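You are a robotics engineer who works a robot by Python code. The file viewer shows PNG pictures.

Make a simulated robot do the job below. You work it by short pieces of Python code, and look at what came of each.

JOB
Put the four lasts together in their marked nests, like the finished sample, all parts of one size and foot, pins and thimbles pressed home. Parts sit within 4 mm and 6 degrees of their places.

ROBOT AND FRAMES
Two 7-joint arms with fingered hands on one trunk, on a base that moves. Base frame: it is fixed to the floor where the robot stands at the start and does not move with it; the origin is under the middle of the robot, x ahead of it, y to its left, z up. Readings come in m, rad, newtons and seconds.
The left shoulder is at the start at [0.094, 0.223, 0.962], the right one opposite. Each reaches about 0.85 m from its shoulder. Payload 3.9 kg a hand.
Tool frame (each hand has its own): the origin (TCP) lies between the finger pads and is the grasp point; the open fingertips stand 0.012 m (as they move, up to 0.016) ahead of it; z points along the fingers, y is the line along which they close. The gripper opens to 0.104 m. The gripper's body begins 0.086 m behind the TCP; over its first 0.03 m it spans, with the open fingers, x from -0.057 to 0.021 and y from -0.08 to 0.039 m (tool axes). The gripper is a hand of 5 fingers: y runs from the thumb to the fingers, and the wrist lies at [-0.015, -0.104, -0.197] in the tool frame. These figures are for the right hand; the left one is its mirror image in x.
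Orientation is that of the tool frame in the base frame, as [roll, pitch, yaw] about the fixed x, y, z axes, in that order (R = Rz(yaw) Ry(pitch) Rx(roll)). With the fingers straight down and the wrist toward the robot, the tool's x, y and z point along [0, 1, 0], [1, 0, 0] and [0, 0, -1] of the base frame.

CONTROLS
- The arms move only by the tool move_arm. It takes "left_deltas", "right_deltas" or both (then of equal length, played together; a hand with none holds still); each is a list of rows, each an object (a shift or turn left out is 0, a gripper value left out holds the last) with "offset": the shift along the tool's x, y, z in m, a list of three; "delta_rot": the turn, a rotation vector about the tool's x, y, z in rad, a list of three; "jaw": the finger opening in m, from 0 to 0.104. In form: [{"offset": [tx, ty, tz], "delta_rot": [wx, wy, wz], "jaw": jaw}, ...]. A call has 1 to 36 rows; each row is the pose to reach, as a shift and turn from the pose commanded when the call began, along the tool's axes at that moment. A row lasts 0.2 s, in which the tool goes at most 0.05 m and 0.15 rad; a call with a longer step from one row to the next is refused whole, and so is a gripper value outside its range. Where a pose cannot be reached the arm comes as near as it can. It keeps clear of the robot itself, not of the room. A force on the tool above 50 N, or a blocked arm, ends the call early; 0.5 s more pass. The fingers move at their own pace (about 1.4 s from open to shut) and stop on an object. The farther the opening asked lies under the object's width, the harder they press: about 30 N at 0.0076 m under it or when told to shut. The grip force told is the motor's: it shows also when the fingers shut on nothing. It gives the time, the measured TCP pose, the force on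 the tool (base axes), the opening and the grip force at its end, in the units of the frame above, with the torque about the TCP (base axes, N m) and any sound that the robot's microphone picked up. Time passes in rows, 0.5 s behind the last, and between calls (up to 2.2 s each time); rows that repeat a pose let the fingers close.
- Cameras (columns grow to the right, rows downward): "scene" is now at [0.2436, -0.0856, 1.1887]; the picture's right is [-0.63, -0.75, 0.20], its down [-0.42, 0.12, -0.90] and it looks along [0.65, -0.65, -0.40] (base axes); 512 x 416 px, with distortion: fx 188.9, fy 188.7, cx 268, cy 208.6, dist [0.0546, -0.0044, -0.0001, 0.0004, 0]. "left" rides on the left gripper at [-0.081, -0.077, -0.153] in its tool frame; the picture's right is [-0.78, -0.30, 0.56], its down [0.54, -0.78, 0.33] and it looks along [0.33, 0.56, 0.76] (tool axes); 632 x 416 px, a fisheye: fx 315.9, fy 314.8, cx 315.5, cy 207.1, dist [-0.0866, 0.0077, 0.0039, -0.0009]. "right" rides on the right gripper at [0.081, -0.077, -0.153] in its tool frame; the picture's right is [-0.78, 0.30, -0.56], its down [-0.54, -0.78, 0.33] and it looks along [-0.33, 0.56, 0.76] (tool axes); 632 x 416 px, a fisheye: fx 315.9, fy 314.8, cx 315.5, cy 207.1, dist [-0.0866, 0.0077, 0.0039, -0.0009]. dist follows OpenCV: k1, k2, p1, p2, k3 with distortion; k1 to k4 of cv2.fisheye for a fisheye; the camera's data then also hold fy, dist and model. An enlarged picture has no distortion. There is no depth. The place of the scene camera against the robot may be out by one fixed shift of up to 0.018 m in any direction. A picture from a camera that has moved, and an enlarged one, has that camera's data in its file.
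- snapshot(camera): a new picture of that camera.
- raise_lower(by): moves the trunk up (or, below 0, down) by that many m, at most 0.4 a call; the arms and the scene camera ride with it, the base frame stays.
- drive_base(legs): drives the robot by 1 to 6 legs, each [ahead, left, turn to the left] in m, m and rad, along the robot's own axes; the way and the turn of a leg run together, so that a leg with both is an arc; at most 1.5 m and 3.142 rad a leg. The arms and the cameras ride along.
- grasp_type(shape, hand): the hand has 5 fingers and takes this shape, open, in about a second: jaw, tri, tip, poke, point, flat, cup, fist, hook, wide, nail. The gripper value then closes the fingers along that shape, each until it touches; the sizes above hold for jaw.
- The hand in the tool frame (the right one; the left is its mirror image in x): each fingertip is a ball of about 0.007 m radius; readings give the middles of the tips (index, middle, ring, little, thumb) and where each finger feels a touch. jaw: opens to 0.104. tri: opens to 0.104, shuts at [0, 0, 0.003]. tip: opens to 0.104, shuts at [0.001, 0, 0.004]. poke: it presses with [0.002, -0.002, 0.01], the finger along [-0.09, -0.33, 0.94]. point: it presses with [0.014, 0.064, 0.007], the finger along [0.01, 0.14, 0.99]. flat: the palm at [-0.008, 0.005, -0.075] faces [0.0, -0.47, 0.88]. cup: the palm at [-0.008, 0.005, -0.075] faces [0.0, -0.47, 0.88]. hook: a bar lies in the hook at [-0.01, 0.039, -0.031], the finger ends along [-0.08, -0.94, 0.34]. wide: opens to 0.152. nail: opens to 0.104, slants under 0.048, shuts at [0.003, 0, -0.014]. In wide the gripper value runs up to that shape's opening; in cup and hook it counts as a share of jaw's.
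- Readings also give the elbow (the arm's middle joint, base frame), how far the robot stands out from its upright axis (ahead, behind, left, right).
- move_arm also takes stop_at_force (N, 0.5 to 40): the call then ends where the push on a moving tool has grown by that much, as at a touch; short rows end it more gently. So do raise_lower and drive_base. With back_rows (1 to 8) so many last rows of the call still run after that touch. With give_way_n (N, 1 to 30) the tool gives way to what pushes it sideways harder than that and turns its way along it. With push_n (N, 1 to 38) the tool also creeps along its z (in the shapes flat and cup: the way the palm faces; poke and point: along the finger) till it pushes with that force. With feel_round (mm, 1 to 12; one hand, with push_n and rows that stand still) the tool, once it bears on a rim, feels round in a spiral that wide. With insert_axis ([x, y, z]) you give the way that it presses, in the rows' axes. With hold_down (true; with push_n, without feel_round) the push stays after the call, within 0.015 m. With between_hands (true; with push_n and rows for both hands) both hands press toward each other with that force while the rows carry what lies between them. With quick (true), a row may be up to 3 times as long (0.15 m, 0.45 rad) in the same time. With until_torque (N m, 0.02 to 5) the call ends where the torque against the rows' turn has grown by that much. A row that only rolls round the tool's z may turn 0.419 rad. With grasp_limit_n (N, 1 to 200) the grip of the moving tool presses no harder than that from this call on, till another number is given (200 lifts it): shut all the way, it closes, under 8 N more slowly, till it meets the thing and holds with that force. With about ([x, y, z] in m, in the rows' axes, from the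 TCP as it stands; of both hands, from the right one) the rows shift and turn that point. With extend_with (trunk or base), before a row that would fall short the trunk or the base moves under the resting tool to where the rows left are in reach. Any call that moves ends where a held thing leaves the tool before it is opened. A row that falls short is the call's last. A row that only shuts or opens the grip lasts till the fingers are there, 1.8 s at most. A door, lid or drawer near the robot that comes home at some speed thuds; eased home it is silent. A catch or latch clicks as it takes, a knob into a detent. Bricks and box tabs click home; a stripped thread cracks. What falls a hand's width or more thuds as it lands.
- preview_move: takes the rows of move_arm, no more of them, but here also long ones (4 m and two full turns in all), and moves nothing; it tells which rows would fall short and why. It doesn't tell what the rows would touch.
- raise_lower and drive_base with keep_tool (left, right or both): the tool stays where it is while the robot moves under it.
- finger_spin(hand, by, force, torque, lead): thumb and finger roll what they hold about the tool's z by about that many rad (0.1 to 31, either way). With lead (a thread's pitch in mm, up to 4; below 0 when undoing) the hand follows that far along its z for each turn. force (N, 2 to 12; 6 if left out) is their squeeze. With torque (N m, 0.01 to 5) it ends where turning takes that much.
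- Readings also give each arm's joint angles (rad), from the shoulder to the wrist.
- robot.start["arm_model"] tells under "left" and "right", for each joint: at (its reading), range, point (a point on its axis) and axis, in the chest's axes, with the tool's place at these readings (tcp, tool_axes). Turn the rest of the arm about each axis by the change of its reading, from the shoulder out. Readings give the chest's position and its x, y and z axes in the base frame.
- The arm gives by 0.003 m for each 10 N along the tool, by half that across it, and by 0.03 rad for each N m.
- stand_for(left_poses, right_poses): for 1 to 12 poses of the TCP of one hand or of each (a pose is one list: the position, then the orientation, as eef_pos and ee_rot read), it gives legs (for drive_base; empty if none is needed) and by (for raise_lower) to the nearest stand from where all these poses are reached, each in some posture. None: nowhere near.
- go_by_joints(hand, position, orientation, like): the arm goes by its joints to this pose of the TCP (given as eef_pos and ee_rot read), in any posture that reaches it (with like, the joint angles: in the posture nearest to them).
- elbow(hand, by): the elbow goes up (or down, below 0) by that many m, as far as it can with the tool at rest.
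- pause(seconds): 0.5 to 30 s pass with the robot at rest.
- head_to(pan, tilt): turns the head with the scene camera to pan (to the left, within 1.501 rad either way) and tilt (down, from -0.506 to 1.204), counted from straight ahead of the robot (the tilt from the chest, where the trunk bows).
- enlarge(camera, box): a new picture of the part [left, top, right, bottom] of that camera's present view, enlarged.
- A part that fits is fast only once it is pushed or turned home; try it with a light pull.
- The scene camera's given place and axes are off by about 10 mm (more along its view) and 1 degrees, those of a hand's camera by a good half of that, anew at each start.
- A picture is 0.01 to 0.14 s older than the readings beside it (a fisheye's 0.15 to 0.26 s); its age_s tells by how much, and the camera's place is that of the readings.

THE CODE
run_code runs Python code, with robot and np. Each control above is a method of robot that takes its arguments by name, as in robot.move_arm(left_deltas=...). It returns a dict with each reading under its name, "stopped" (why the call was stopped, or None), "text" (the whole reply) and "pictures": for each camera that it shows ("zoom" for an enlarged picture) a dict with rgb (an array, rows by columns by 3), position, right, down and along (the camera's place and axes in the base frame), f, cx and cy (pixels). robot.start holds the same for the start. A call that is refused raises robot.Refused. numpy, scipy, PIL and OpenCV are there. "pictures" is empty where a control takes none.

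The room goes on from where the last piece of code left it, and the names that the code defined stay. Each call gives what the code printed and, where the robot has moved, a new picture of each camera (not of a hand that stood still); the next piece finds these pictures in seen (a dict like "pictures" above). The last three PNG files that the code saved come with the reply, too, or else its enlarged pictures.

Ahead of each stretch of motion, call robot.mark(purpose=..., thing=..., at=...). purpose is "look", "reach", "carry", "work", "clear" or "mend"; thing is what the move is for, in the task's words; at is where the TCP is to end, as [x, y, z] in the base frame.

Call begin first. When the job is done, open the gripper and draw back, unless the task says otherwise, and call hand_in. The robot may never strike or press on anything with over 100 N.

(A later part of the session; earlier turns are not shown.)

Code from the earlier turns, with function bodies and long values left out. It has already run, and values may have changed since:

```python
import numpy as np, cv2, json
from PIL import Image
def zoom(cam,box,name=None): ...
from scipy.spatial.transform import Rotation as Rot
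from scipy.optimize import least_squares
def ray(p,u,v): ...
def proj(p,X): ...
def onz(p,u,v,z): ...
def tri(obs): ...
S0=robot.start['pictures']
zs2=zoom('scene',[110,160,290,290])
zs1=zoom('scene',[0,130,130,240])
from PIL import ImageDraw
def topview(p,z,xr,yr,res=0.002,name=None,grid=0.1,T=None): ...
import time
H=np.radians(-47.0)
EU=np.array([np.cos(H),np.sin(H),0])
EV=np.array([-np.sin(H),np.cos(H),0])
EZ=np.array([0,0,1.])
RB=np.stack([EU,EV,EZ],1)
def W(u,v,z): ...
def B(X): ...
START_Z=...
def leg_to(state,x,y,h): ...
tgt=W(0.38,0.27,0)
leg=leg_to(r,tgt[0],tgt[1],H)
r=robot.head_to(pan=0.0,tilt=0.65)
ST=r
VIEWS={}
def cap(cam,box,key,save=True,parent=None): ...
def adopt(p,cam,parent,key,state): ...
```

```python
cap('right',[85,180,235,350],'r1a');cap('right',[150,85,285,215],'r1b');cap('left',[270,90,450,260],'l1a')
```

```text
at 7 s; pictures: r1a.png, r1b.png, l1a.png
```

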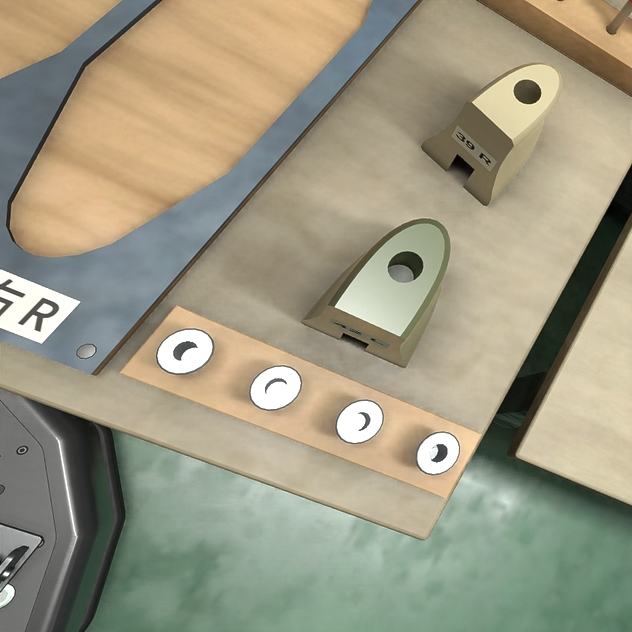

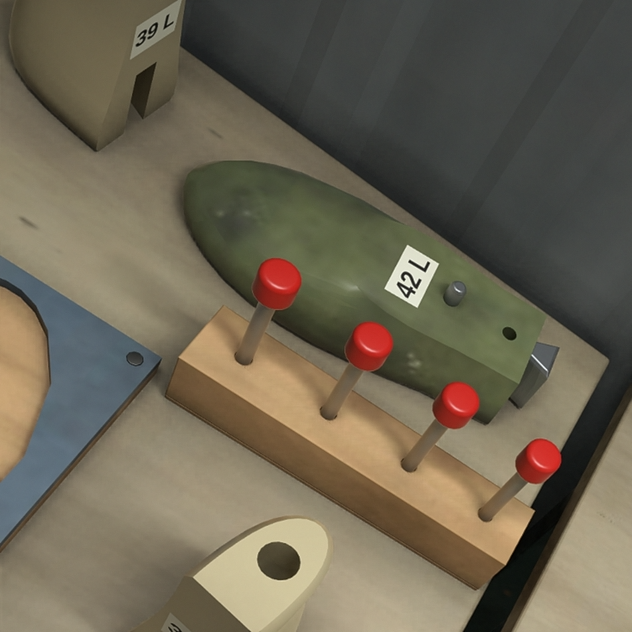

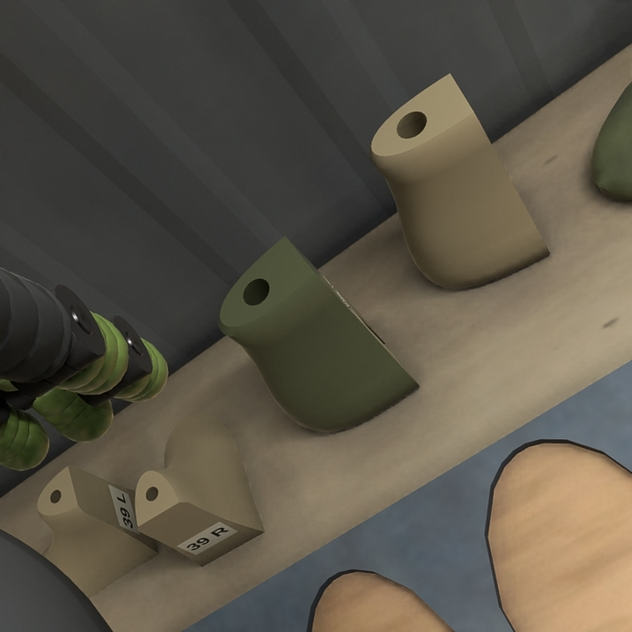

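```python
from scipy.ndimage import map_coordinates,gaussian_filter
def fit_ell(p,u,v,a,b=None,ang=0,sign=1,lo=0.55,hi=1.5,chan=None,it=2):
    g=p['rgb'].astype(float); g=g.mean(2) if chan is None else g@np.array(chan,float)
    g=gaussian_filter(np.sqrt(np.maximum(g,0)+5) if chan is None else g,0.6)
    if b is None:b=a
    for k in range(it):
        th=np.linspace(0,2*np.pi,64,endpoint=False);s=np.linspace(lo,hi,60) if k==0 else np.linspace(0.75,1.25,40)
        c,sn=np.cos(np.radians(ang)),np.sin(np.radians(ang))
        ex=a*np.cos(th)*c-b*np.sin(th)*sn;ey=a*np.cos(th)*sn+b*np.sin(th)*c
        val=map_coordinates(g,[v+np.outer(ey,s),u+np.outer(ex,s)],order=3,mode='nearest')
        d=sign*np.gradient(val,axis=1);i=d.argmax(1)
        pts=np.stack([u+ex*s[i],v+ey*s[i]],1)
        keep=np.ones(len(pts),bool)
        for j in range(4):
            (eu,ev),(A,Bb),an=cv2.fitEllipse(pts[keep].astype(np.float32))
            c,sn=np.cos(np.radians(an)),np.sin(np.radians(an));q=pts-[eu,ev]
            rr=np.hypot((q[:,0]*c+q[:,1]*sn)/(A/2),(-q[:,0]*sn+q[:,1]*c)/(Bb/2));e=np.abs(rr-1)*min(A,Bb)/2
            keep=e<max(0.35,2.0*np.median(e))
        u,v,a,b,ang=eu,ev,A/2,Bb/2,an
    return u,v,a,b,ang
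def sheet(items,name,half=20,sc=3,cols=10):
    # items: (picture, ellipse or point, label)
    n=len(items);rows=(n+cols-1)//cols;w=2*half*sc
    out=np.zeros((rows*w,min(n,cols)*w,3),np.uint8)
    for i,(p,e,l) in enumerate(items):
        M=np.array([[sc,0,w/2-sc*e[0]],[0,sc,w/2-sc*e[1]]],float)
        c=cv2.warpAffine(p['rgb'],M,(w,w),flags=cv2.INTER_CUBIC)
        c=np.ascontiguousarray((255*(c/255.)**0.75).astype(np.uint8))
        if len(e)>2: cv2.ellipse(c,((w/2,w/2),(2*e[2]*sc,2*e[3]*sc),e[4]),(255,0,255),1)
        cv2.drawMarker(c,(w//2,w//2),(255,0,0),cv2.MARKER_CROSS,7,1)
        cv2.putText(c,l,(1,10),cv2.FONT_HERSHEY_SIMPLEX,0.36,(0,255,255),1)
        out[(i//cols)*w:(i//cols+1)*w,(i%cols)*w:(i%cols+1)*w]=c
    Image.fromarray(out).save(name)
OBS={}
def add(view,lst,items):
    for t in lst:
        nm=t[0];e=fit_ell(VIEWS[view],*t[1:]);OBS[(view,nm)]=e;items.append((VIEWS[view],e,view+' '+nm))
it=[]
add('s1a',[('f42R',107,247,8,6,-30),('f39R',314,235,7,6,-30),('sFL',424,307,6,6)],it)
add('s1b',[('b42L',137,145,6.5,3.5,-15),('b42R',61,231,7.5,4,-20),('f39L',375,203,5,3.5)],it)
add('s1c',[('b39L',80,168,5,3),('b39R',149,198,5,3.5),('h42R',300,123,9.5,5.5),('h39L',434,103,10,5.5),('sBL',29,314,5,3.5)],it)
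add('s1d',[('f42L',280,133,5.5,3,10),('sBR',137,276,5.5,4),('h39R',415,283,15,10,25)],it)
add('s1e',[('h42L',293,166,14,10,35),('sFR',133,358,5.5,6),('t1',196,317,8,7),('t2',261,317,8,7),('t3',326,315,8,7,30),('t4',392,315,9,7,30)],it)
add('r1a',[('h39R',527,91,13,12),('h42L',405,266,17,16),('sFR',86,351,9,8,-20),('t1',185,351,11,9,-20),('t4',438,453,8,8)],it)
add('r1b',[('f42L',510,333,7,7),('sBR',134,358,8,7),('h39R',279,561,21,19)],it)
add('l1a',[('b39L',56,496,5.5,7,20),('b39R',152,494,6,7,20),('h42R',256,292,15,11,-45),('h39L',412,124,16,11,-35)],it)
add('l0a',[('f42R',320,353,4.5,4),('f39R',456,316,5,5),('f39L',512,58,5,3.5,-35),('b42R',275,160,6,2.5,-50),('b42L',311,73,7,2.5,-45),('sFL',555,374,5,5)],it)
add('l0b',[('sFR',610,417,11,5,-10),('h42R',321,45,14,5,-40),('b39R',170,224,5,2,-45),('sBL',92,350,3.5,2,-40)],it)
add('r0a',[('f42R',41,51,4.5,4),('f39R',76,152,4,4),('f39L',252,191,3,3),('b42R',181,16,3.5,2,60),('b42L',239,48,4,2,60),('sFL',51,228,3.5,3.5),('sBL',281,294,3.5,2,60),('b39L',376,293,4,2,60),('b39R',375,325,4,2,60),('h42R',458,391,7,3.5,65),('h39L',505,473,7,3.5,65)],it)
add('r0b',[('sFR',197,316,6,7),('t1',273,371,8.5,9),('t2',302,462,8.5,9),('t3',330,556,9,10)],it)
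add('s0a',[('f42R',159,265,8.5,3),('f39R',344,305,7.5,3),('b42R',245,121,6.5,1.6),('b42L',332,101,6,1.6),('sFL',412,387,7.5,3.5)],it)
add('s0b',[('sFR',489,341,3.5,3),('sBR',497,192,3,2),('sBL',201,122,3.5,1.5),('h42R',377,63,6,1.6,5),('h39L',452,74,6,1.8,10),('b39R',283,80,3,1.3)],it)
sheet(it,'chk.png',half=22,sc=2.5.__int__(),cols=12)
```

```text
at 7 s; pictures: chk.png
```

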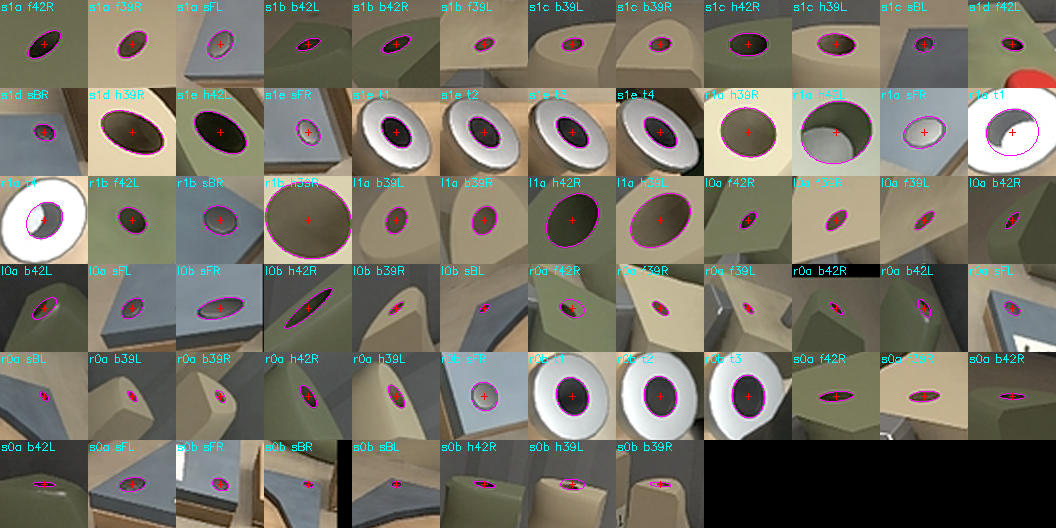

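```python
OBS[('r0a','f42R')]=(41,51);OBS[('s0b','h39L')]=(452,74);OBS[('r0a','b42L')]=(239,48);del OBS[('r1a','t1')]
cap('left',[470,50,632,200],'l1b');cap('left',[520,180,632,340],'l1c');cap('right',[30,15,200,120],'r1c')
```

```text
at 7 s; pictures: l1b.png, l1c.png, r1c.png
```

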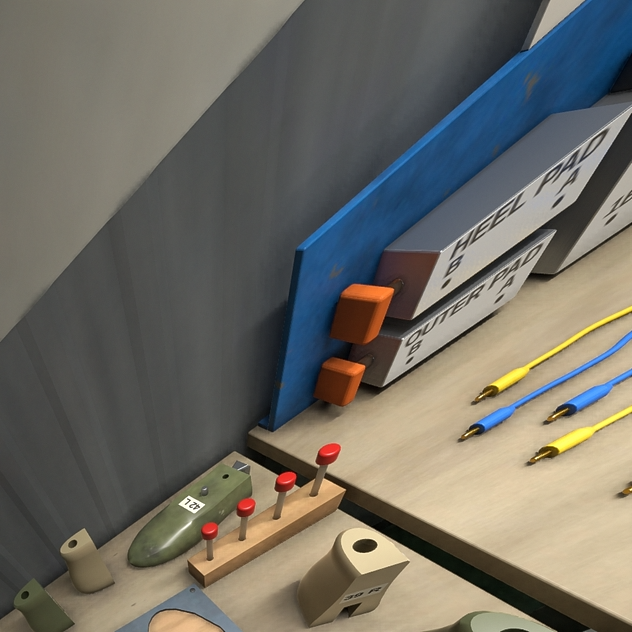

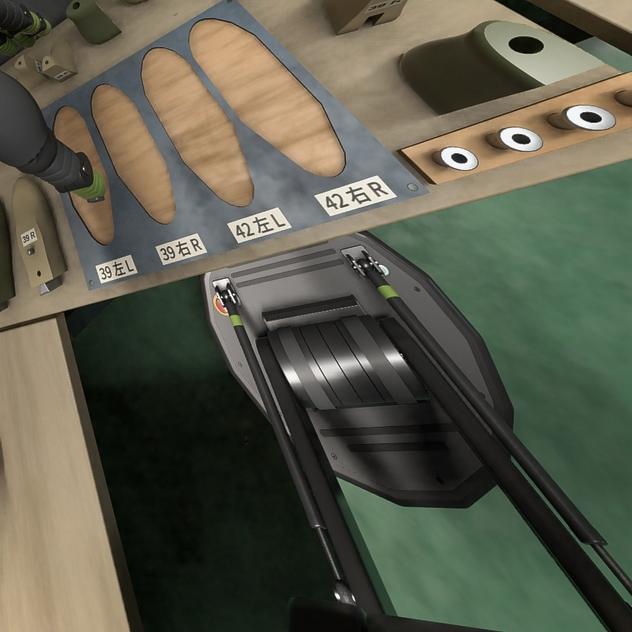

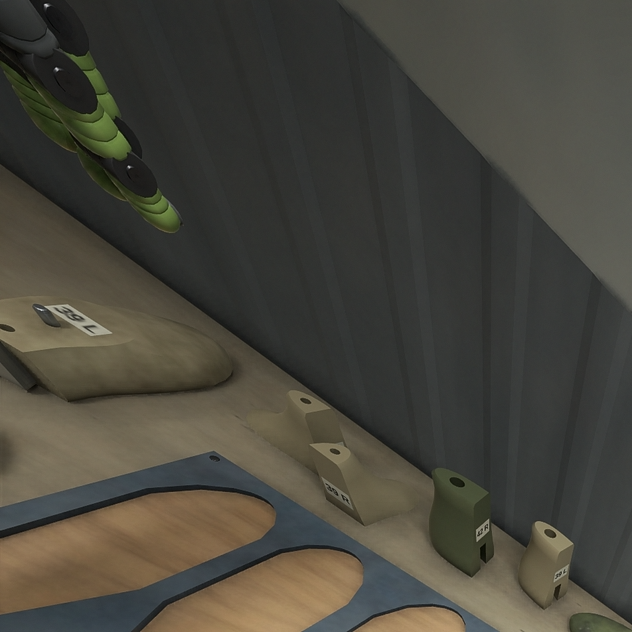

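```python
it=[]
add('l1b',[('h39R',365,546,13,7,-5),('f42L',226,476,3.5,3),('sBR',195,592,3,2.5),('h39L',73,543,4.5,4),('h42R',24,592,4,4)],it)
add('l1c',[('h42L',526,45,17,8.5,5),('t1',459,158,8,4.5,5),('t2',521,139,9,4.5,5),('t3',591,117,11,4.5,5),('sFR',413,187,5.5,4),('sFL',92,283,2.5,2.5)],it)
add('r1c',[('sBL',215,458,6,3.5,10),('b39L',306,401,6,3,15),('b39R',335,451,5.5,3,15),('h42R',457,482,8.5,5,20),('h39L',551,533,7.5,4.5,20)],it)
sheet(it,'chk.png',half=22,sc=2,cols=12)
CAL={c:np.zeros(6) for c in('scene','left','right')}; CAL['shift']=np.zeros(3)
SHOT={}
def shotkey(p): return (p['cam'],)+tuple(np.round(p['pp'],4))
def corr(p,cal=None,shot=None):
    cal=cal or CAL;c=cal[p['cam']]
    R0=p['pR'];dR=R0@Rot.from_rotvec(c[3:]).as_matrix()@np.linalg.inv(R0);pos=p['pp']+R0@c[:3]
    if p['cam']=='scene':
        pos=pos+Rot.from_euler('z',p['state']['robot x, y, heading'][2]).apply(cal['shift'])
    s=(shot if shot is not None else SHOT).get(shotkey(p))
    if s is not None:
        pos=pos+s[:3];dR=Rot.from_rotvec(s[3:]).as_matrix()@dR
    q=dict(p);q['position']=pos
    for k in('right','down','along'):q[k]=dR@p[k]
    return q
PTS={}
def BA(sig_shot=(0.0005,0.001),verbose=True,extra=None,px=0.5):
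    global CAL,SHOT,PTS,COV
    obs=[(v,n,e) for (v,n),e in OBS.items()]
    names=sorted({n for v,n,e in obs if len({shotkey(VIEWS[v2]) for v2,n2,_ in obs if n2==n})>=2})
    obs=[o for o in obs if o[1] in names]
    shots=sorted({shotkey(VIEWS[v]) for v,n,e in obs});si={s:i for i,s in enumerate(shots)};ni={n:i for i,n in enumerate(names)}
    X0=np.array([tri([(corr(VIEWS[v]),e[0],e[1]) for v,n2,e in obs if n2==n])[0] for n in names])
    # rays in the parent's frame
    D=[];SG=[];
    for v,n,e in obs:
        p=VIEWS[v];o,d=ray(p,e[0],e[1]);D.append(np.linalg.solve(p['pR'],d))
        o,d2=ray(p,e[0]+1,e[1]);o,d3=ray(p,e[0],e[1]+1);SG.append(np.hypot(px*max(np.linalg.norm(d2-d),np.linalg.norm(d3-d)),0.0002))
    D=np.array(D);D/=np.linalg.norm(D,axis=1)[:,None];SG=np.array(SG)
    PR=np.array([VIEWS[v]['pR'] for v,n,e in obs]);PP=np.array([VIEWS[v]['pp'] for v,n,e in obs])
    ci=np.array([('scene','left','right').index(VIEWS[v]['cam']) for v,n,e in obs]);SI=np.array([si[shotkey(VIEWS[v])] for v,n,e in obs]);NI=np.array([ni[n] for v,n,e in obs])
    HR=Rot.from_euler('z',np.array([VIEWS[v]['state']['robot x, y, heading'][2] for v,n,e in obs])[:,None]).as_matrix()*(ci==0)[:,None,None]
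    st=np.array([VIEWS[v]['state']['clock']==0 for v,n,e in obs])
    ns=len(shots)
    def res(x,raw=False):
        c=x[:18].reshape(3,6);sh=x[18:21];b=x[21:24];S=x[24:24+6*ns].reshape(ns,6);X=x[24+6*ns:].reshape(-1,3)
        d=np.einsum('nij,nj->ni',PR,Rot.from_rotvec(c[ci,3:]).apply(D));d=Rot.from_rotvec(S[SI,3:]).apply(d)
        o=PP+np.einsum('nij,nj->ni',PR,c[ci,:3])+HR@sh+S[SI,:3]
        Rb=Rot.from_euler('z',b[2]);o[st]=Rb.apply(o[st])+[b[0],b[1],0];d[st]=Rb.apply(d[st])
        w=X[NI]-o;L=np.linalg.norm(w,axis=1);r=np.cross(w/L[:,None],d)
        if raw:return np.linalg.norm(r,axis=1)/SG,np.linalg.norm(r,axis=1)*L
        rn=np.linalg.norm(r,axis=1)/SG;wt=np.sqrt(np.log1p((rn/2.5)**2)*6.25/np.maximum(rn**2,1e-12))
        pri=[c[0,:3]/0.008,c[0,3:]/0.014,c[1:,:3].ravel()/0.004,c[1:,3:].ravel()/0.008,sh/0.008,b/[0.002,0.002,0.002],(S[:,:3]/sig_shot[0]).ravel(),(S[:,3:]/sig_shot[1]).ravel()]
        P={n:X[i] for n,i in ni.items()}
        if extra: pri.append(np.array(extra(P)))
        return np.concatenate([(r/SG[:,None]*wt[:,None]).ravel()]+pri)
    x0=np.concatenate([CAL['scene'],CAL['left'],CAL['right'],CAL['shift'],np.zeros(3+6*ns),X0.ravel()])
    s=least_squares(res,x0,x_scale=0.001,method='lm' if len(x0)<400 else 'trf');x=s.x
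    sd=np.sqrt(np.diag(np.linalg.inv(s.jac.T@s.jac)))
    CAL={'scene':x[:6],'left':x[6:12],'right':x[12:18],'shift':x[18:21]};SHOT={k:x[24+6*i:30+6*i] for k,i in si.items()}
    X=x[24+6*ns:].reshape(-1,3);PTS.update({n:X[i] for n,i in ni.items()})
    rn,mm=res(x,True)
    if verbose:
        print('cost',s.cost,'n',len(obs),'median',np.median(rn),np.median(mm))
        for i,k in enumerate(('scene','left','right')):print(k,CAL[k],sd[6*i:6*i+6])
        print('shift',CAL['shift'],'base',x[21:24])
        for k,v in SHOT.items():print(k[0],np.round(v*1000,1),end='; ')
        print()
        if verbose!='short':
            for n,i in ni.items():print(n,B(X[i]),sd[24+6*ns+3*i:27+6*ns+3*i])
        print('outliers',[(obs[i][0],obs[i][1],round(rn[i],1)) for i in np.where(rn>3)[0]])
def ex(P):
    r=[(P[a][2]-P[b][2])/0.0002 for a,b in[('sFL','sFR'),('sFL','sBL'),('sFL','sBR'),('t1','t2'),('t1','t3'),('t1','t4'),('h42R','h42L'),('h39R','h39L'),('f42R','f42L'),('f39R','f39L'),('b42R','b42L'),('b39R','b39L')] if a in P and b in P]
    return r
BA(extra=ex)
```

```text
cost 36.94060842002916 n 83 median 0.2994750481372382 0.00012254560574774
scene [-0.0017  0.0017  0.0243 -0.0136  0.0167 -0.0044] [0.0024 0.0054 0.0023 0.0015 0.0031 0.0019]
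left [-0.0002  0.004  -0.0024 -0.0004 -0.0077 -0.0013] [0.0026 0.0023 0.0026 0.0023 0.002  0.0026]
right [-0.0017 -0.0035 -0.0013  0.0136 -0.0043 -0.0023] [0.0022 0.0022 0.0025 0.0023 0.0019 0.0026]
shift [ 0.     -0.0045 -0.0075] base [-0.0015 -0.0004  0.0001]
left [ 0.1  0.3  0.1  0.4 -0.2  0.6]; left [-0.3 -0.1 -0.1 -0.1  0.4 -0.6]; right [-0.  -0.1  0.3 -0.1 -0.5 -0. ]; right [ 0.2  0.1 -0.3  0.4  0.2  0.2]; scene [-0.2 -0.2 -0.4  0.6  0.6 -0.6]; scene [ 0.3  0.   0.4 -0.7 -0.6  0.4]; 
b39L [1.0842 0.4568 0.8883] [0.004  0.0032 0.0035]
b39R [1.0435 0.3914 0.8883] [0.0037 0.003  0.0034]
b42L [1.0039 0.8526 0.8882] [0.0055 0.0045 0.0036]
b42R [0.8996 0.8427 0.8882] [0.0051 0.0045 0.0036]
f39L [0.9659 0.6311 0.8458] [0.0042 0.0037 0.0035]
f39R [0.7044 0.5734 0.8458] [0.0034 0.0036 0.0035]
f42L [ 1.1081 -0.1028  0.846 ] [0.0031 0.0025 0.0035]
f42R [0.6992 0.7098 0.846 ] [0.0039 0.0042 0.0035]
h39L [1.1136 0.152  0.9344] [0.0034 0.0026 0.0033]
h39R [ 0.8693 -0.0664  0.9344] [0.0024 0.0021 0.0033]
h42L [ 0.7476 -0.0648  0.9342] [0.0022 0.002  0.0033]
h42R [1.0846 0.2672 0.9342] [0.0036 0.0027 0.0033]
sBL [0.981  0.4905 0.8173] [0.0037 0.0032 0.0035]
sBR [0.978  0.0427 0.8174] [0.0028 0.0023 0.0035]
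sFL [0.6669 0.4925 0.8173] [0.0031 0.0033 0.0035]
sFR [0.6637 0.0452 0.8173] [0.0021 0.0021 0.0035]
t1 [0.6792 0.0036 0.8491] [0.0021 0.002  0.0035]
t2 [ 0.6788 -0.044   0.849 ] [0.0021 0.002  0.0035]
t3 [ 0.6785 -0.0916  0.8491] [0.002  0.002  0.0035]
t4 [ 0.6781 -0.1394  0.849 ] [0.0021 0.002  0.0035]
outliers [('s0b', 'h39L', np.float64(4.5)), ('l1b', 'sBR', np.float64(4.6))]
at 7 s; pictures: chk.png
```

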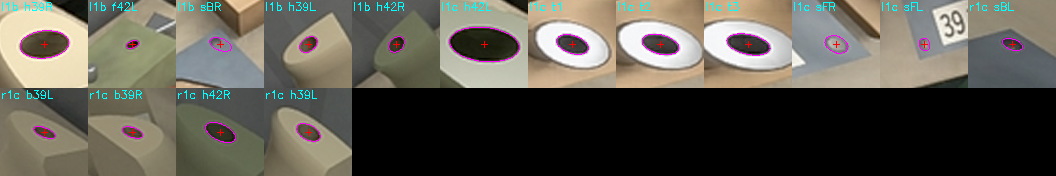

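```python
del OBS[('s0b','h39L')];del OBS[('l1b','sBR')]
def rect(view,z,ur,vr,res=0.0005,name=None,grid=0.02,gam=0.8,draw=None):
    p=corr(VIEWS[view]) if isinstance(view,str) else view
    us=np.arange(ur[1],ur[0],-res);vs=np.arange(vr[1],vr[0],-res)
    UU,VV=np.meshgrid(us,vs,indexing='ij')
    P=np.stack([UU.ravel(),VV.ravel(),np.full(UU.size,z)],1)@RB.T
    uv=proj(p,P).astype(np.float32)
    im=cv2.remap(p['rgb'],uv[:,0].reshape(UU.shape),uv[:,1].reshape(UU.shape),cv2.INTER_CUBIC)
    im=(255*(im/255.)**gam).astype(np.uint8)
    if name is None and not grid and draw is None: return im
    I=Image.fromarray(im);D=ImageDraw.Draw(I,'RGBA')
    if grid:
        for x in np.arange(np.ceil(ur[0]/grid)*grid,ur[1],grid):
            r=(ur[1]-x)/res;D.line([(0,r),(I.width,r)],fill=(255,255,0,60),width=1);D.text((2,r),'%.2f'%x,fill=(255,255,255))
        for y in np.arange(np.ceil(vr[0]/grid)*grid,vr[1],grid):
            c=(vr[1]-y)/res;D.line([(c,0),(c,I.height)],fill=(255,255,0,60),width=1);D.text((c+2,2),'%.2f'%y,fill=(255,255,255))
    if draw:
        for pl in draw:
            D.line([((vr[1]-q[1])/res,(ur[1]-q[0])/res) for q in pl],fill=(255,0,255,255),width=1)
    if name:I.save(name)
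    return I
rect('s1f',0.8173,(0.64,1.0),(0.02,0.52),name='t1.png')
rect('s1a',0.846,(0.64,0.92),(0.5,0.8),res=0.0004,name='t2.png')
rect('r1a',0.9343,(0.68,0.94),(-0.16,0.04),res=0.0003,name='t3.png')
```

```text
at 7 s; pictures: t1.png, t2.png, t3.png
```

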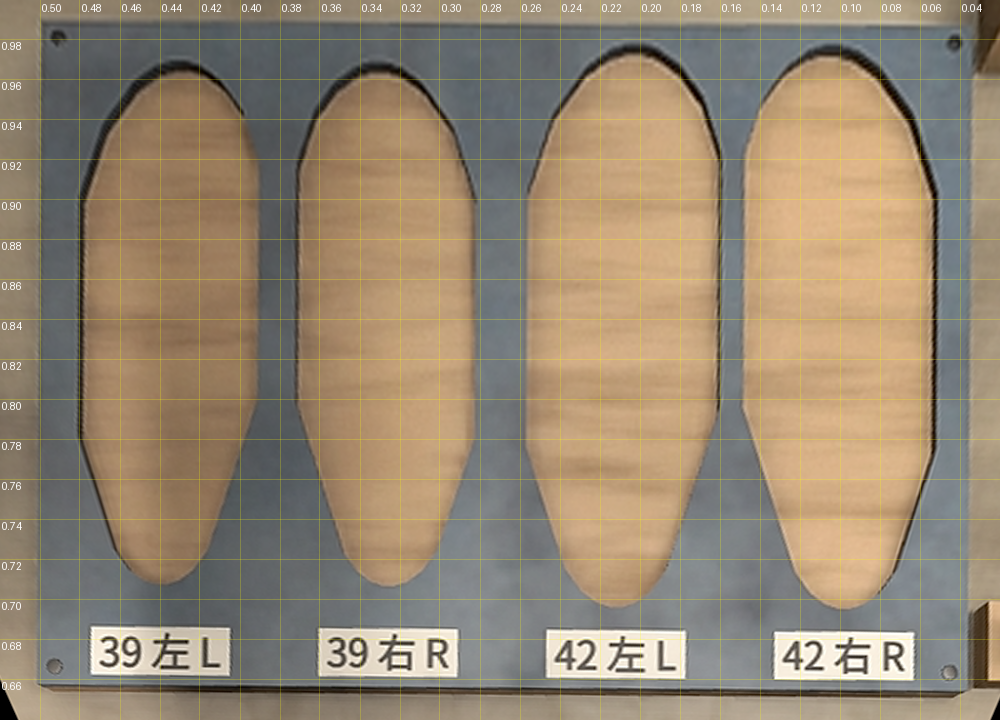

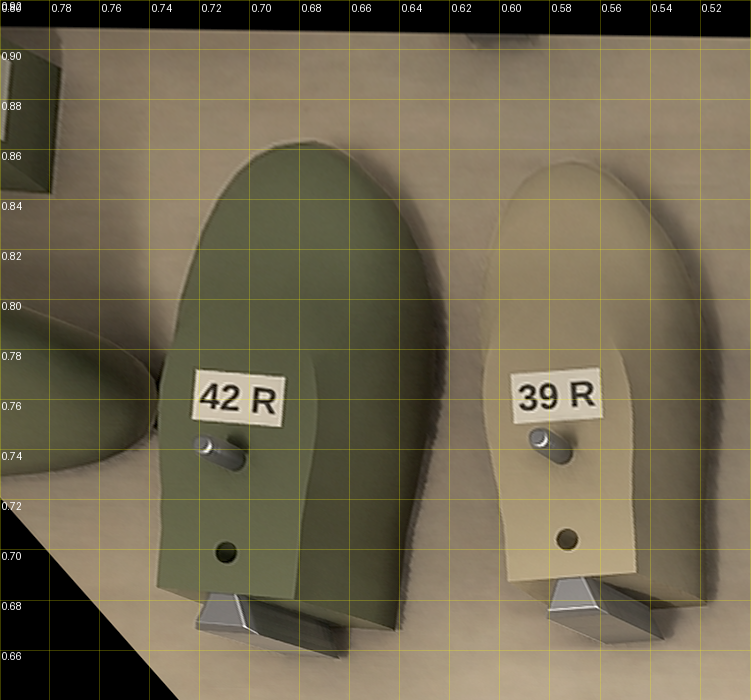

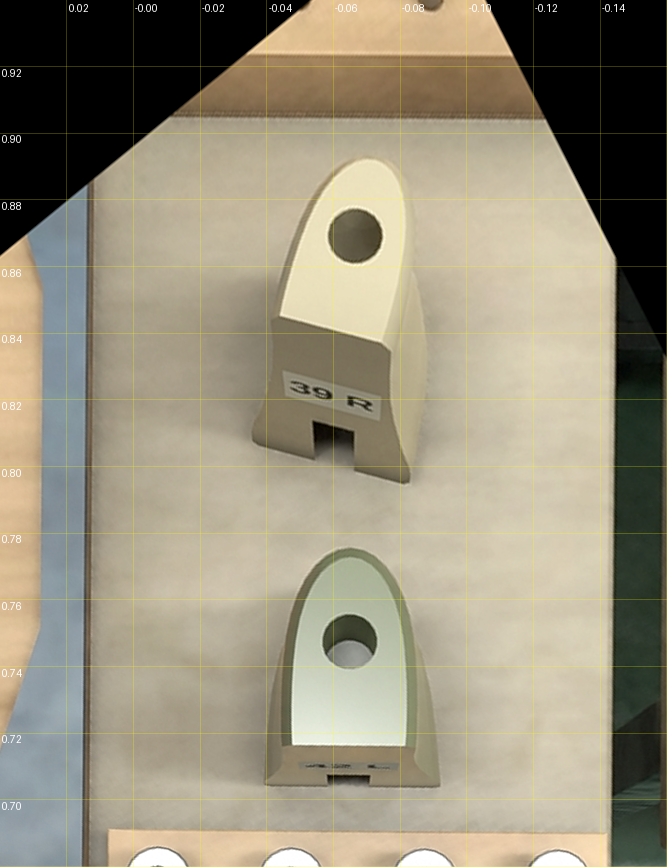

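```python
AM=robot.start['arm_model']
def rodr(a,t):
    K=np.array([[0,-a[2],a[1]],[a[2],0,-a[0]],[-a[1],a[0],0]]);return np.eye(3)+np.sin(t)*K+(1-np.cos(t))*K@K
ARM={}
for h in('left','right'):
    m=AM[h];ax=np.array(m['axis']);ax/=np.linalg.norm(ax,axis=1)[:,None]
    ARM[h]=dict(at=np.array(m['at']),lo=np.array(m['range'])[:,0],hi=np.array(m['range'])[:,1],pt=np.array(m['point']),ax=ax,tcp=np.array(m['tcp']),R=np.array(m['tool_axes']).T)
def chest(st=None):
    st=st or ST;return np.array(st['chest position']),np.array(st['chest axes']).T
def fk(h,q,ch=None):
    m=ARM[h];cp,cR=ch or chest();R=cR.copy();t=cp.copy();P=[];A=[]
    for i in range(7):
        P.append(R@m['pt'][i]+t);A.append(R@m['ax'][i])
        Ri=rodr(m['ax'][i],q[i]-m['at'][i]);t=t+R@(m['pt'][i]-Ri@m['pt'][i]);R=R@Ri
    return R@m['tcp']+t,R@m['R'],np.array(P),np.array(A)
def Rof(st,h): return Rot.from_euler('xyz',st[h+'_ee_rot']).as_matrix()
for h in ARM:
    p,R,P,A=fk(h,ST[h+'_joint angles']);print(p-ST[h+'_eef_pos'],Rot.from_matrix(R.T@Rof(ST,h)).as_rotvec(),P[3]-ST[h+'_elbow'],B(P[1]),(P[5]-p)@R,(P[6]-p)@R)
```

```text
[-0.0002  0.0024  0.0017] [ 0.0016  0.0013 -0.0017] [-0.0018 -0.0002  0.0007] [0.4127 0.487  1.1533] [ 0.015  -0.1044 -0.1973] [ 0.015  -0.0713 -0.1533]
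[-0.0004  0.0028  0.0027] [0.005  0.0007 0.0004] [-0.0019  0.0024 -0.0012] [0.4058 0.0409 1.1533] [-0.015  -0.1044 -0.1973] [-0.015  -0.0713 -0.1534]
at 7 s; pictures: none, as the robot has not moved
```

```python
def RT(a,b=0,c=0):
    # a: heading of tool y from the bench's ahead (deg); b: lean about tool y; c: lean about tool x
    a=np.radians(a);y=np.cos(a)*EU+np.sin(a)*EV;z=-EZ;x=np.cross(y,z)
    return np.stack([x,y,z],1)@Rot.from_euler('y',b,degrees=True).as_matrix()@Rot.from_euler('x',c,degrees=True).as_matrix()
def ik(h,p,R,q0,ch=None,n=60,null=0.15):
    m=ARM[h];q=np.array(q0,float);mid=(m['lo']+m['hi'])/2;hr=(m['hi']-m['lo'])/2
    for i in range(n):
        pp,RR,P,A=fk(h,q,ch);e=np.concatenate([p-pp,0.3*Rot.from_matrix(R@RR.T).as_rotvec()])
        J=np.concatenate([np.cross(A,pp-P).T,0.3*A.T]);Ji=J.T@np.linalg.inv(J@J.T+1e-4*np.eye(6))
        g=-((q-mid)/hr)**5*null*(1 if i<n-8 else 0)
        dq=Ji@e+(np.eye(7)-Ji@J)@g*3;dq*=min(1,0.4/np.abs(dq).max()) if np.abs(dq).max()>0 else 1
        q=np.clip(q+dq,m['lo'],m['hi'])
    pp,RR,P,A=fk(h,q,ch);err=np.linalg.norm(p-pp)+0.3*np.linalg.norm(Rot.from_matrix(R@RR.T).as_rotvec())
    return q,err,float(np.minimum(q-m['lo'],m['hi']-q).min()),B(P[3])
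def sweep(h,pos,b=0,c=0,ch=None,step=15):
    a0=45 if h=='right' else -45
    q0=np.array([0.5,0.9,-0.3,1.6,-0.8,1.0,-1.5]) if h=='right' else np.array([0.5,0.9,0.3,1.6,0.8,-1.0,1.5])
    q0=np.array(ST[h+'_joint angles'])
    q0,e,mg,el=ik(h,W(*pos),RT(a0,b,c),q0,ch,n=100);out={a0:(q0,e,mg,el)}
    for s in(1,-1):
        q=q0
        for a in range(a0+s*step,a0+s*211,s*step):
            q,e,mg,el=ik(h,W(*pos),RT(a,b,c),q,ch,n=30);out[a]=(q,e,mg,el)
    return out
spots={'left':{'f42R':(0.75,0.71,0.815),'f39R':(0.755,0.575,0.815),'f39L':(1.02,0.63,0.815),'b42R':(0.9,0.85,0.86),'b42L':(1.0,0.85,0.86),'b39L':(1.08,0.46,0.86),'h42R':(1.085,0.26,0.91),'n39L':(0.83,0.435,0.83),'n42R':(0.83,0.1,0.83),'hn39L':(0.75,0.435,0.92),'hn42R':(0.75,0.1,0.92),'h42L':(0.74,-0.065,0.91),'h39R':(0.86,-0.065,0.91)},
'right':{'f42L':(1.1,-0.05,0.815),'h39L':(1.11,0.15,0.91),'h42R':(1.085,0.26,0.91),'b39R':(1.05,0.39,0.86),'h39R':(0.86,-0.065,0.91),'h42L':(0.74,-0.065,0.91),'pin':(1.0,-0.06,0.9),'thim':(0.68,-0.07,0.84),'n42L':(0.83,0.21,0.83),'hn42L':(0.745,0.21,0.92),'hn39R':(0.75,0.33,0.92),'hn39L':(0.75,0.435,0.92)}}
t=time.time()
for h in spots:
    for k,pos in spots[h].items():
        o=sweep(h,pos);ok=[a for a in sorted(o) if o[a][1]<0.002]
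        print(h,k,' '.join('%d%s'%(a,'' if o[a][2]>0.12 else '*') for a in ok))
print(time.time()-t)
```

```text
left f42R -195* -180 -165 -150 -135 -120 -105 -90 -75 -60 -45 -30 -15 0 15 30 45 60 75 90 105 120 135*
left f39R -225* -210 -195 -180 -165 -150 -135 -120 -105 -90 -75 -60 -45 -30 -15 0 15 30 45 60 75* 90* 105*
left f39L -60* -45 -30 -15 0 15 30 45 60 75 90
left b42R -45 -30 -15 0 15 30 45 60 75 90 105 120 135
left b42L 0 15 30 45 60 75
left b39L -45 -30 -15 0 15 30 45 60
left h42R -45 -30 -15 0 15
left n39L -225* -210 -195 -180 -165 -150 -135 -120 -105 -90 -75 -60 -45 -30 -15 0 15 30 45 60 75 90*
left n42R -135 -120 -105 -90 -75 -60 -45 -30 -15 0 15 30*
left hn39L -255* -240 -225 -210 -195 -180 -165 -150 -135 -120 -105 -90 -75 -60 -45 -30* -15* 0* 15* 30* 45 60 75*
left hn42R -180* -165 -150 -135 -120 -105 -90 -75 -60 -45 -30 -15 0 15* 30*
left h42L -90* -75* -60*
left h39R 
right f42L 
right h39L 
right h42R 
right b39R 
right h39R -90* -75* -60* -45 -30 -15 0 15
right h42L -165* -150* -135* -120* -105* -90 -75 -60 -45* -30* -15* 0* 15 180 195 210 225 240 255
right pin -30* -15* 0*
right thim -165 -150 -135 -120 -105 -90 -75* -60* 0* 15*
right n42L 
right hn42L 45* 60*
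right hn39R 
right hn39L 
10.393498659133911
at 7 s; pictures: none, as the robot has not moved
```

```python
def sub3(w1,w2,w3,R):
    # angles with rot(w1,a)rot(w2,b)rot(w3,c)=R
    A=w1@w3-(w1@w2)*(w2@w3);Bq=w1@np.cross(w2,w3);C=w1@R@w3-(w1@w2)*(w2@w3);r=np.hypot(A,Bq)
    if abs(C)>r:return []
    out=[]
    def sp1(w,a,b):
        a=a-w*(w@a);b=b-w*(w@b);return np.arctan2(w@np.cross(a,b),a@b)
    for s in(1,-1):
        b=np.arctan2(Bq,A)+s*np.arccos(C/r);R2=rodr(w2,b)
        a=sp1(w1,R2@w3,R@w3);c=sp1(w3,R.T@w1,R2.T@w1);out.append((a,b,c))
    return out
def wrap(x):return (x+np.pi)%(2*np.pi)-np.pi
def iks(h,p,R,ch=None,nsw=36):
    m=ARM[h];cp,cR=ch or chest();p=cR.T@(p-cp);R=cR.T@R;Rd=R@m['R'].T
    S,E,Wr=m['pt'][1],m['pt'][3],m['pt'][5];w=p+Rd@(Wr-m['tcp']);L=np.linalg.norm(w-S);ax=m['ax']
    ts=np.linspace(m['lo'][3],m['hi'][3],200)-m['at'][3]
    v=Wr-E;k=ax[3];pts=E+np.outer(np.cos(ts),v)+np.outer(np.sin(ts),np.cross(k,v))+np.outer(1-np.cos(ts),k*(k@v))
    Ls=np.linalg.norm(pts-S,axis=1);i0=Ls.argmax()
    if L>Ls[i0] or L<Ls[-1]:return []
    t4=np.interp(-L,-Ls[i0:],ts[i0:]);R4=rodr(k,t4);w0=E+R4@v-S;n=(w-S)/L;w0/=np.linalg.norm(w0)
    c=np.cross(w0,n);R0=rodr(c/np.linalg.norm(c),np.arccos(np.clip(w0@n,-1,1)));out=[]
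    for sw in np.linspace(0,2*np.pi,nsw,endpoint=False):
        Rs=rodr(n,sw)@R0
        for s in sub3(ax[0],ax[1],ax[2],Rs):
            q3=m['at'][:3]+s;q3=wrap(q3-[0.9,1.0,0])+[0.9,1.0,0]
            if (q3<m['lo'][:3]).any() or (q3>m['hi'][:3]).any():continue
            for wq in sub3(ax[4],ax[5],ax[6],(Rs@R4).T@Rd):
                q=np.concatenate([q3,[m['at'][3]+t4],wrap(m['at'][4:]+wq)]);mg=np.minimum(q-m['lo'],m['hi']-q)
                if mg.min()>0: out.append((q,float(np.delete(mg,3).min()),B(cp+cR@(S+Rs@(E-S)))))
    return out
def yawtable(h,pos,b=0,c=0,ch=None,rng=range(-180,180,15)):
    s={1:[], -1:[]}
    for a in rng:
        o=iks(h,W(*pos),RT(a,b,c),ch,24)
        for br in(1,-1):
            mg=[x[1] for x in o if np.sign(x[0][5])==br and x[2][2]>0.92]
            if mg:s[br].append('%d%s'%(a,'' if max(mg)>0.15 else '*'))
    return s
t=time.time()
for h in spots:
    for k,pos in spots[h].items():
        s=yawtable(h,pos);print(h,k,'+:',' '.join(s[1]),' -:',' '.join(s[-1]))
print(time.time()-t)
```

```text
left f42R +: -180 -165 -150 -135 -120 -105 -90 -75 -60 -45 -30 -15 0 15 30 45 60 75 90 105 120 135 150 165  -: -180 -165 -150 -135 -120 -105 -90 -75 -60 -45 -30 -15 0 15 30 45 60 75 90 105 120 135* 150 165
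left f39R +: -180 -165 -150 -135 -120 -105 -90 -75 -60 -45 -30 -15 0 15 30 45 60 75 90 105 120 135 150 165  -: -180 -165 -150 -135 -120 -105 -90 -75 -60 -45 -30 -15 0 15 30 45 60 75 90* 135* 150 165
left f39L +: -45 -30 -15 0 15 30 45 60 75 90  -: -45 -30 -15 0 15 30 45 60 75 90
left b42R +: -45 -30 -15 0 15 30 45 60 75 90 105 120 135  -: -45 -30 -15 0 15 30 45 60 75 90 105 120 135
left b42L +: 0 15 30 45 60 75  -: 0 15 30 45 60 75
left b39L +: -45 -30 -15 0 15 30 45 60  -: -45 -30 -15 0 15 30 45 60
left h42R +: -45 -30* -15 0 15  -: -45 -30 -15 0 15
left n39L +: -180 -165 -150 -135 -120 -105 -90 -75 -60 -45 -30 -15 0 15 30 45 60 75 90 105 120 135 150 165  -: -180 -165 -150 -135 -120 -105 -90 -75 -60 -45 -30 -15 0 15 30 45 60 75 90* 135* 150 165
left n42R +: -135 -120 -105 -90 -75 -60 -45 -30 -15 0 15 30*  -: -135 -120 -105 -90 -75 -60 -45 -30 -15 0 15 30*
left hn39L +: -180 -165 -150 -135 -120 -105 -90 -75 -60* -45 -30 -15 0 15 30 45 60 75 90 105 120 135 150 165  -: -180 -165 -150 -135 -120 -105 -90 -75 -60 -45 -30 -15 0 15 30 45 60 75* 105* 120* 135 150 165
left hn42R +: -180* -165 -150 -135 -120 -105 -90 -75 -60 -45 -30 -15 0 15* 30*  -: -180* -165 -150 -135 -120 -105 -90 -75 -60 -45 -30 -15 0 15* 30*
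left h42L +: -90* -75*  -: -90* -75*
left h39R +:   -: 
right f42L +: -45 -30 -15 0 15  -: -45 -30 -15 0 15
right h39L +: -30 -15 0 15* 30  -: -30 -15 0 15 30
right h42R +: -15 0 15 30*  -: -15 0 15 30
right b39R +:   -: 
right h39R +: -180 -165 -150 -135 -120 -105 -90 -75 -60 -45 -30 -15 0 15 30 45 60 75 90 105 120 135 150 165  -: -180 -165* -150* -135* -120 -105 -90 -75 -60 -45 -30 -15 0 15 30 45 60 75 90 105 120 135 150 165
right h42L +: -180 -165 -150 -135 -120 -105 -90 -75 -60 -45 -30 -15 0 15 30 45 60 75 90 105 120 135 150 165  -: -180 -165 -150 -135* -105* -90 -75 -60 -45 -30 -15 0 15 30 45 60 75 90 105 120 135 150 165
right pin +: -105 -90 -75 -60 -45 -30 -15 0 15 30 45 60 75  -: -105 -90 -75 -60 -45 -30 -15 0 15 30 45 60 75
right thim +: -180 -165 -150 -135 -120 -105 -90* -75 -60 0 15 30 45 60 75 90 105 120 135 150 165  -: -180 -165 -150 -135 -120* -90* -75 -60 0 15 30 45 60 75 90 105 120 135 150 165
right n42L +: -180 -165 -150 -135 -120 -105 -90 -75 -60 -45 -30 -15 0 15 30 45 60 75 90 105 120 135 150 165  -: -180 -165 -150 -135* -105* -90* -75 -60 -45 -30 -15 0 15 30 45 60 75 90 105 120 135 150 165
right hn42L +: -180 -165 -150 -135 -120 -105 -90 -75 -60 -45 -30 -15 0 15 30 45 60 75* 90 105 120 135 150 165  -: -180 -165 -150 -135 -120 -105* -90* -75* -60 -45 -30 -15 0 15 30 45 60 75 90 105 120 135 150 165
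right hn39R +: -180 -165 -150 -135* -120* -105* -90* -75* -60 -45 -30 -15 0 15 30 45 60 75 90 105 120 135 150 165  -: -180 -165 -150 -135* -120* -105* -75* -60 -45 -30 -15 0 15 30 45 60 75 90 105 120 135 150 165
right hn39L +: -30* -15* 0 15 30 45 60 75 90 105 120 135 150 165*  -: -30* -15* 0 15 30 45 60 75 90 105 120 135 150 165*
5.362514495849609
at 7 s; pictures: none, as the robot has not moved
```

```python
def C(v): return corr(VIEWS[v])
def T(*obs):
    X,e=tri([(C(v),u,w) for v,u,w in obs]);return B(X),np.round(np.array(e)*1000,1)
def Z(v,u,w,z): return B(onz(C(v),u,w,z))
cap('scene',[325,192,400,245],'s1g');cap('left',[480,65,570,160],'l1d');cap('right',[170,110,275,205],'r1d')
```

```text
at 7 s; pictures: s1g.png, l1d.png, r1d.png
```

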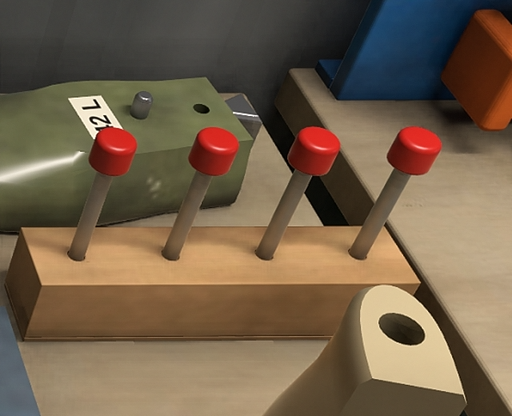

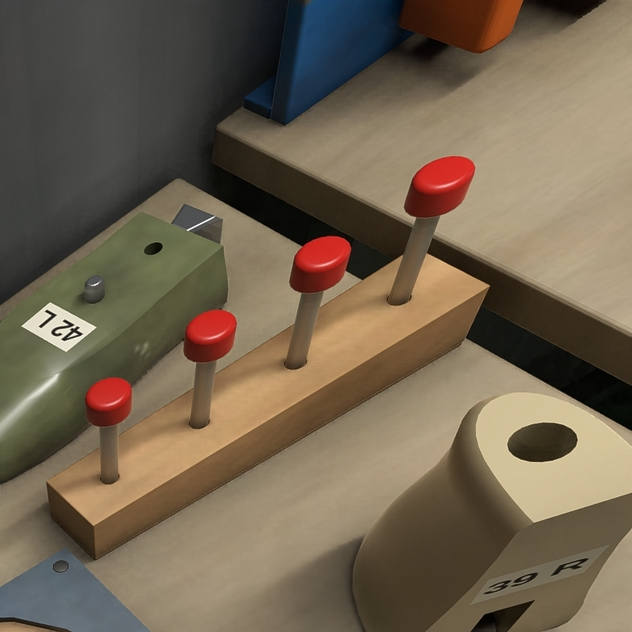

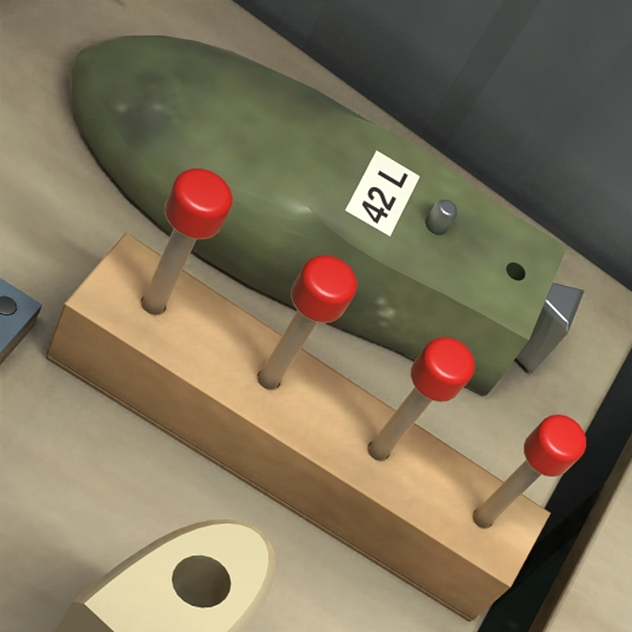

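```python
tops=[((114,143),(108,393),(203,193)),((214,143),(211,327),(328,280)),((315,143),(321,255),(448,361)),((416,143),(442,176),(560,438))]
bases=[((77,256),(109,481),(154,306)),((171,256),(200,424),(269,380)),((265,256),(296,365),(379,452)),((359,256),(399,300),(484,519))]
for t,b in zip(tops,bases):
    print('pin top',T(*[(v,)+x for v,x in zip(('s1g','l1d','r1d'),t)]),'base',T(*[(v,)+x for v,x in zip(('s1g','l1d','r1d'),b)]))
print('rack',T(('s1g',22,228),('l1d',47,482),('r1d',126,234)),T(('s1g',42,284),('l1d',95,526),('r1d',65,305)),T(('s1g',27,340),('l1d',95,558),('r1d',47,357)))
print('f42L corners',T(('s1g',207,78),('l1d',144,212),('r1d',564,247)),T(('l1d',223,246),('r1d',528,338)),T(('s1g',238,203),('l1d',228,301),('r1d',487,394)))
print('peg top',T(('s1g',143,96),('l1d',96,281),('r1d',447,206)), 'hole',T(('s1g',201,109),('l1d',153,248),('r1d',516,271)))
print('bench corner',T(('l1d',178,179),('r1b',608,360)), 'blue',T(('s1g',337,100),('l1d',285,123)),'right table corner',T(('s1g',289,69),('l1d',215,125)))
print('knob',T(('s1g',483,129),('l1d',483,52)))
rect('r1d',0.846,(1.0,1.18),(-0.16,0.12),res=0.0004,name='t1.png')
rect('l1a',0.9343,(1.03,1.16),(0.1,0.32),res=0.0003,name='t2.png')
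rect('s1b',0.8882,(0.8,1.08),(0.72,0.92),res=0.0003,name='t3.png')
```

```text
pin top (array([0.9975, 0.0009, 0.9186]), array([0.5, 0.7, 0.3])) base (array([0.9963, 0.0008, 0.8428]), array([0.8, 1.5, 0.7]))
pin top (array([ 0.9968, -0.0465,  0.9185]), array([0.7, 0.8, 0.2])) base (array([ 0.9957, -0.047 ,  0.8434]), array([0.4, 0.8, 0.7]))
pin top (array([ 0.9968, -0.0943,  0.9181]), array([0.5, 0.6, 0.2])) base (array([ 0.9954, -0.0949,  0.8429]), array([0.5, 0.9, 0.6]))
pin top (array([ 0.9961, -0.1417,  0.9185]), array([0.5, 0.6, 0.2])) base (array([ 0.9956, -0.1429,  0.8426]), array([0.7, 0.7, 0.7]))
rack (array([1.016 , 0.0231, 0.8436]), array([0.3, 0.6, 0.3])) (array([0.9762, 0.0234, 0.8442]), array([0.5, 0.5, 0.3])) (array([0.9768, 0.0227, 0.803 ]), array([1.1, 0.9, 0.2]))
f42L corners (array([ 1.1325, -0.1149,  0.8485]), array([0.1, 0.4, 0.5])) (array([ 1.0806, -0.1214,  0.847 ]), array([0.5, 0.5])) (array([ 1.0734, -0.1232,  0.8058]), array([1. , 0.5, 0.9]))
peg top (array([ 1.103 , -0.065 ,  0.8597]), array([0.7, 0.9, 0.8])) hole (array([ 1.1083, -0.1032,  0.8455]), array([0.2, 0. , 0.3]))
bench corner (array([ 1.1768, -0.1696,  0.7993]), array([0.3, 0.3])) blue (array([ 1.1473, -0.209 ,  0.8189]), array([0.1, 0.1])) right table corner (array([ 1.1798, -0.1936,  0.8172]), array([0.1, 0.1]))
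knob (array([ 1.0886, -0.2552,  0.846 ]), array([0., 0.]))
at 7 s; pictures: t1.png, t2.png, t3.png
```

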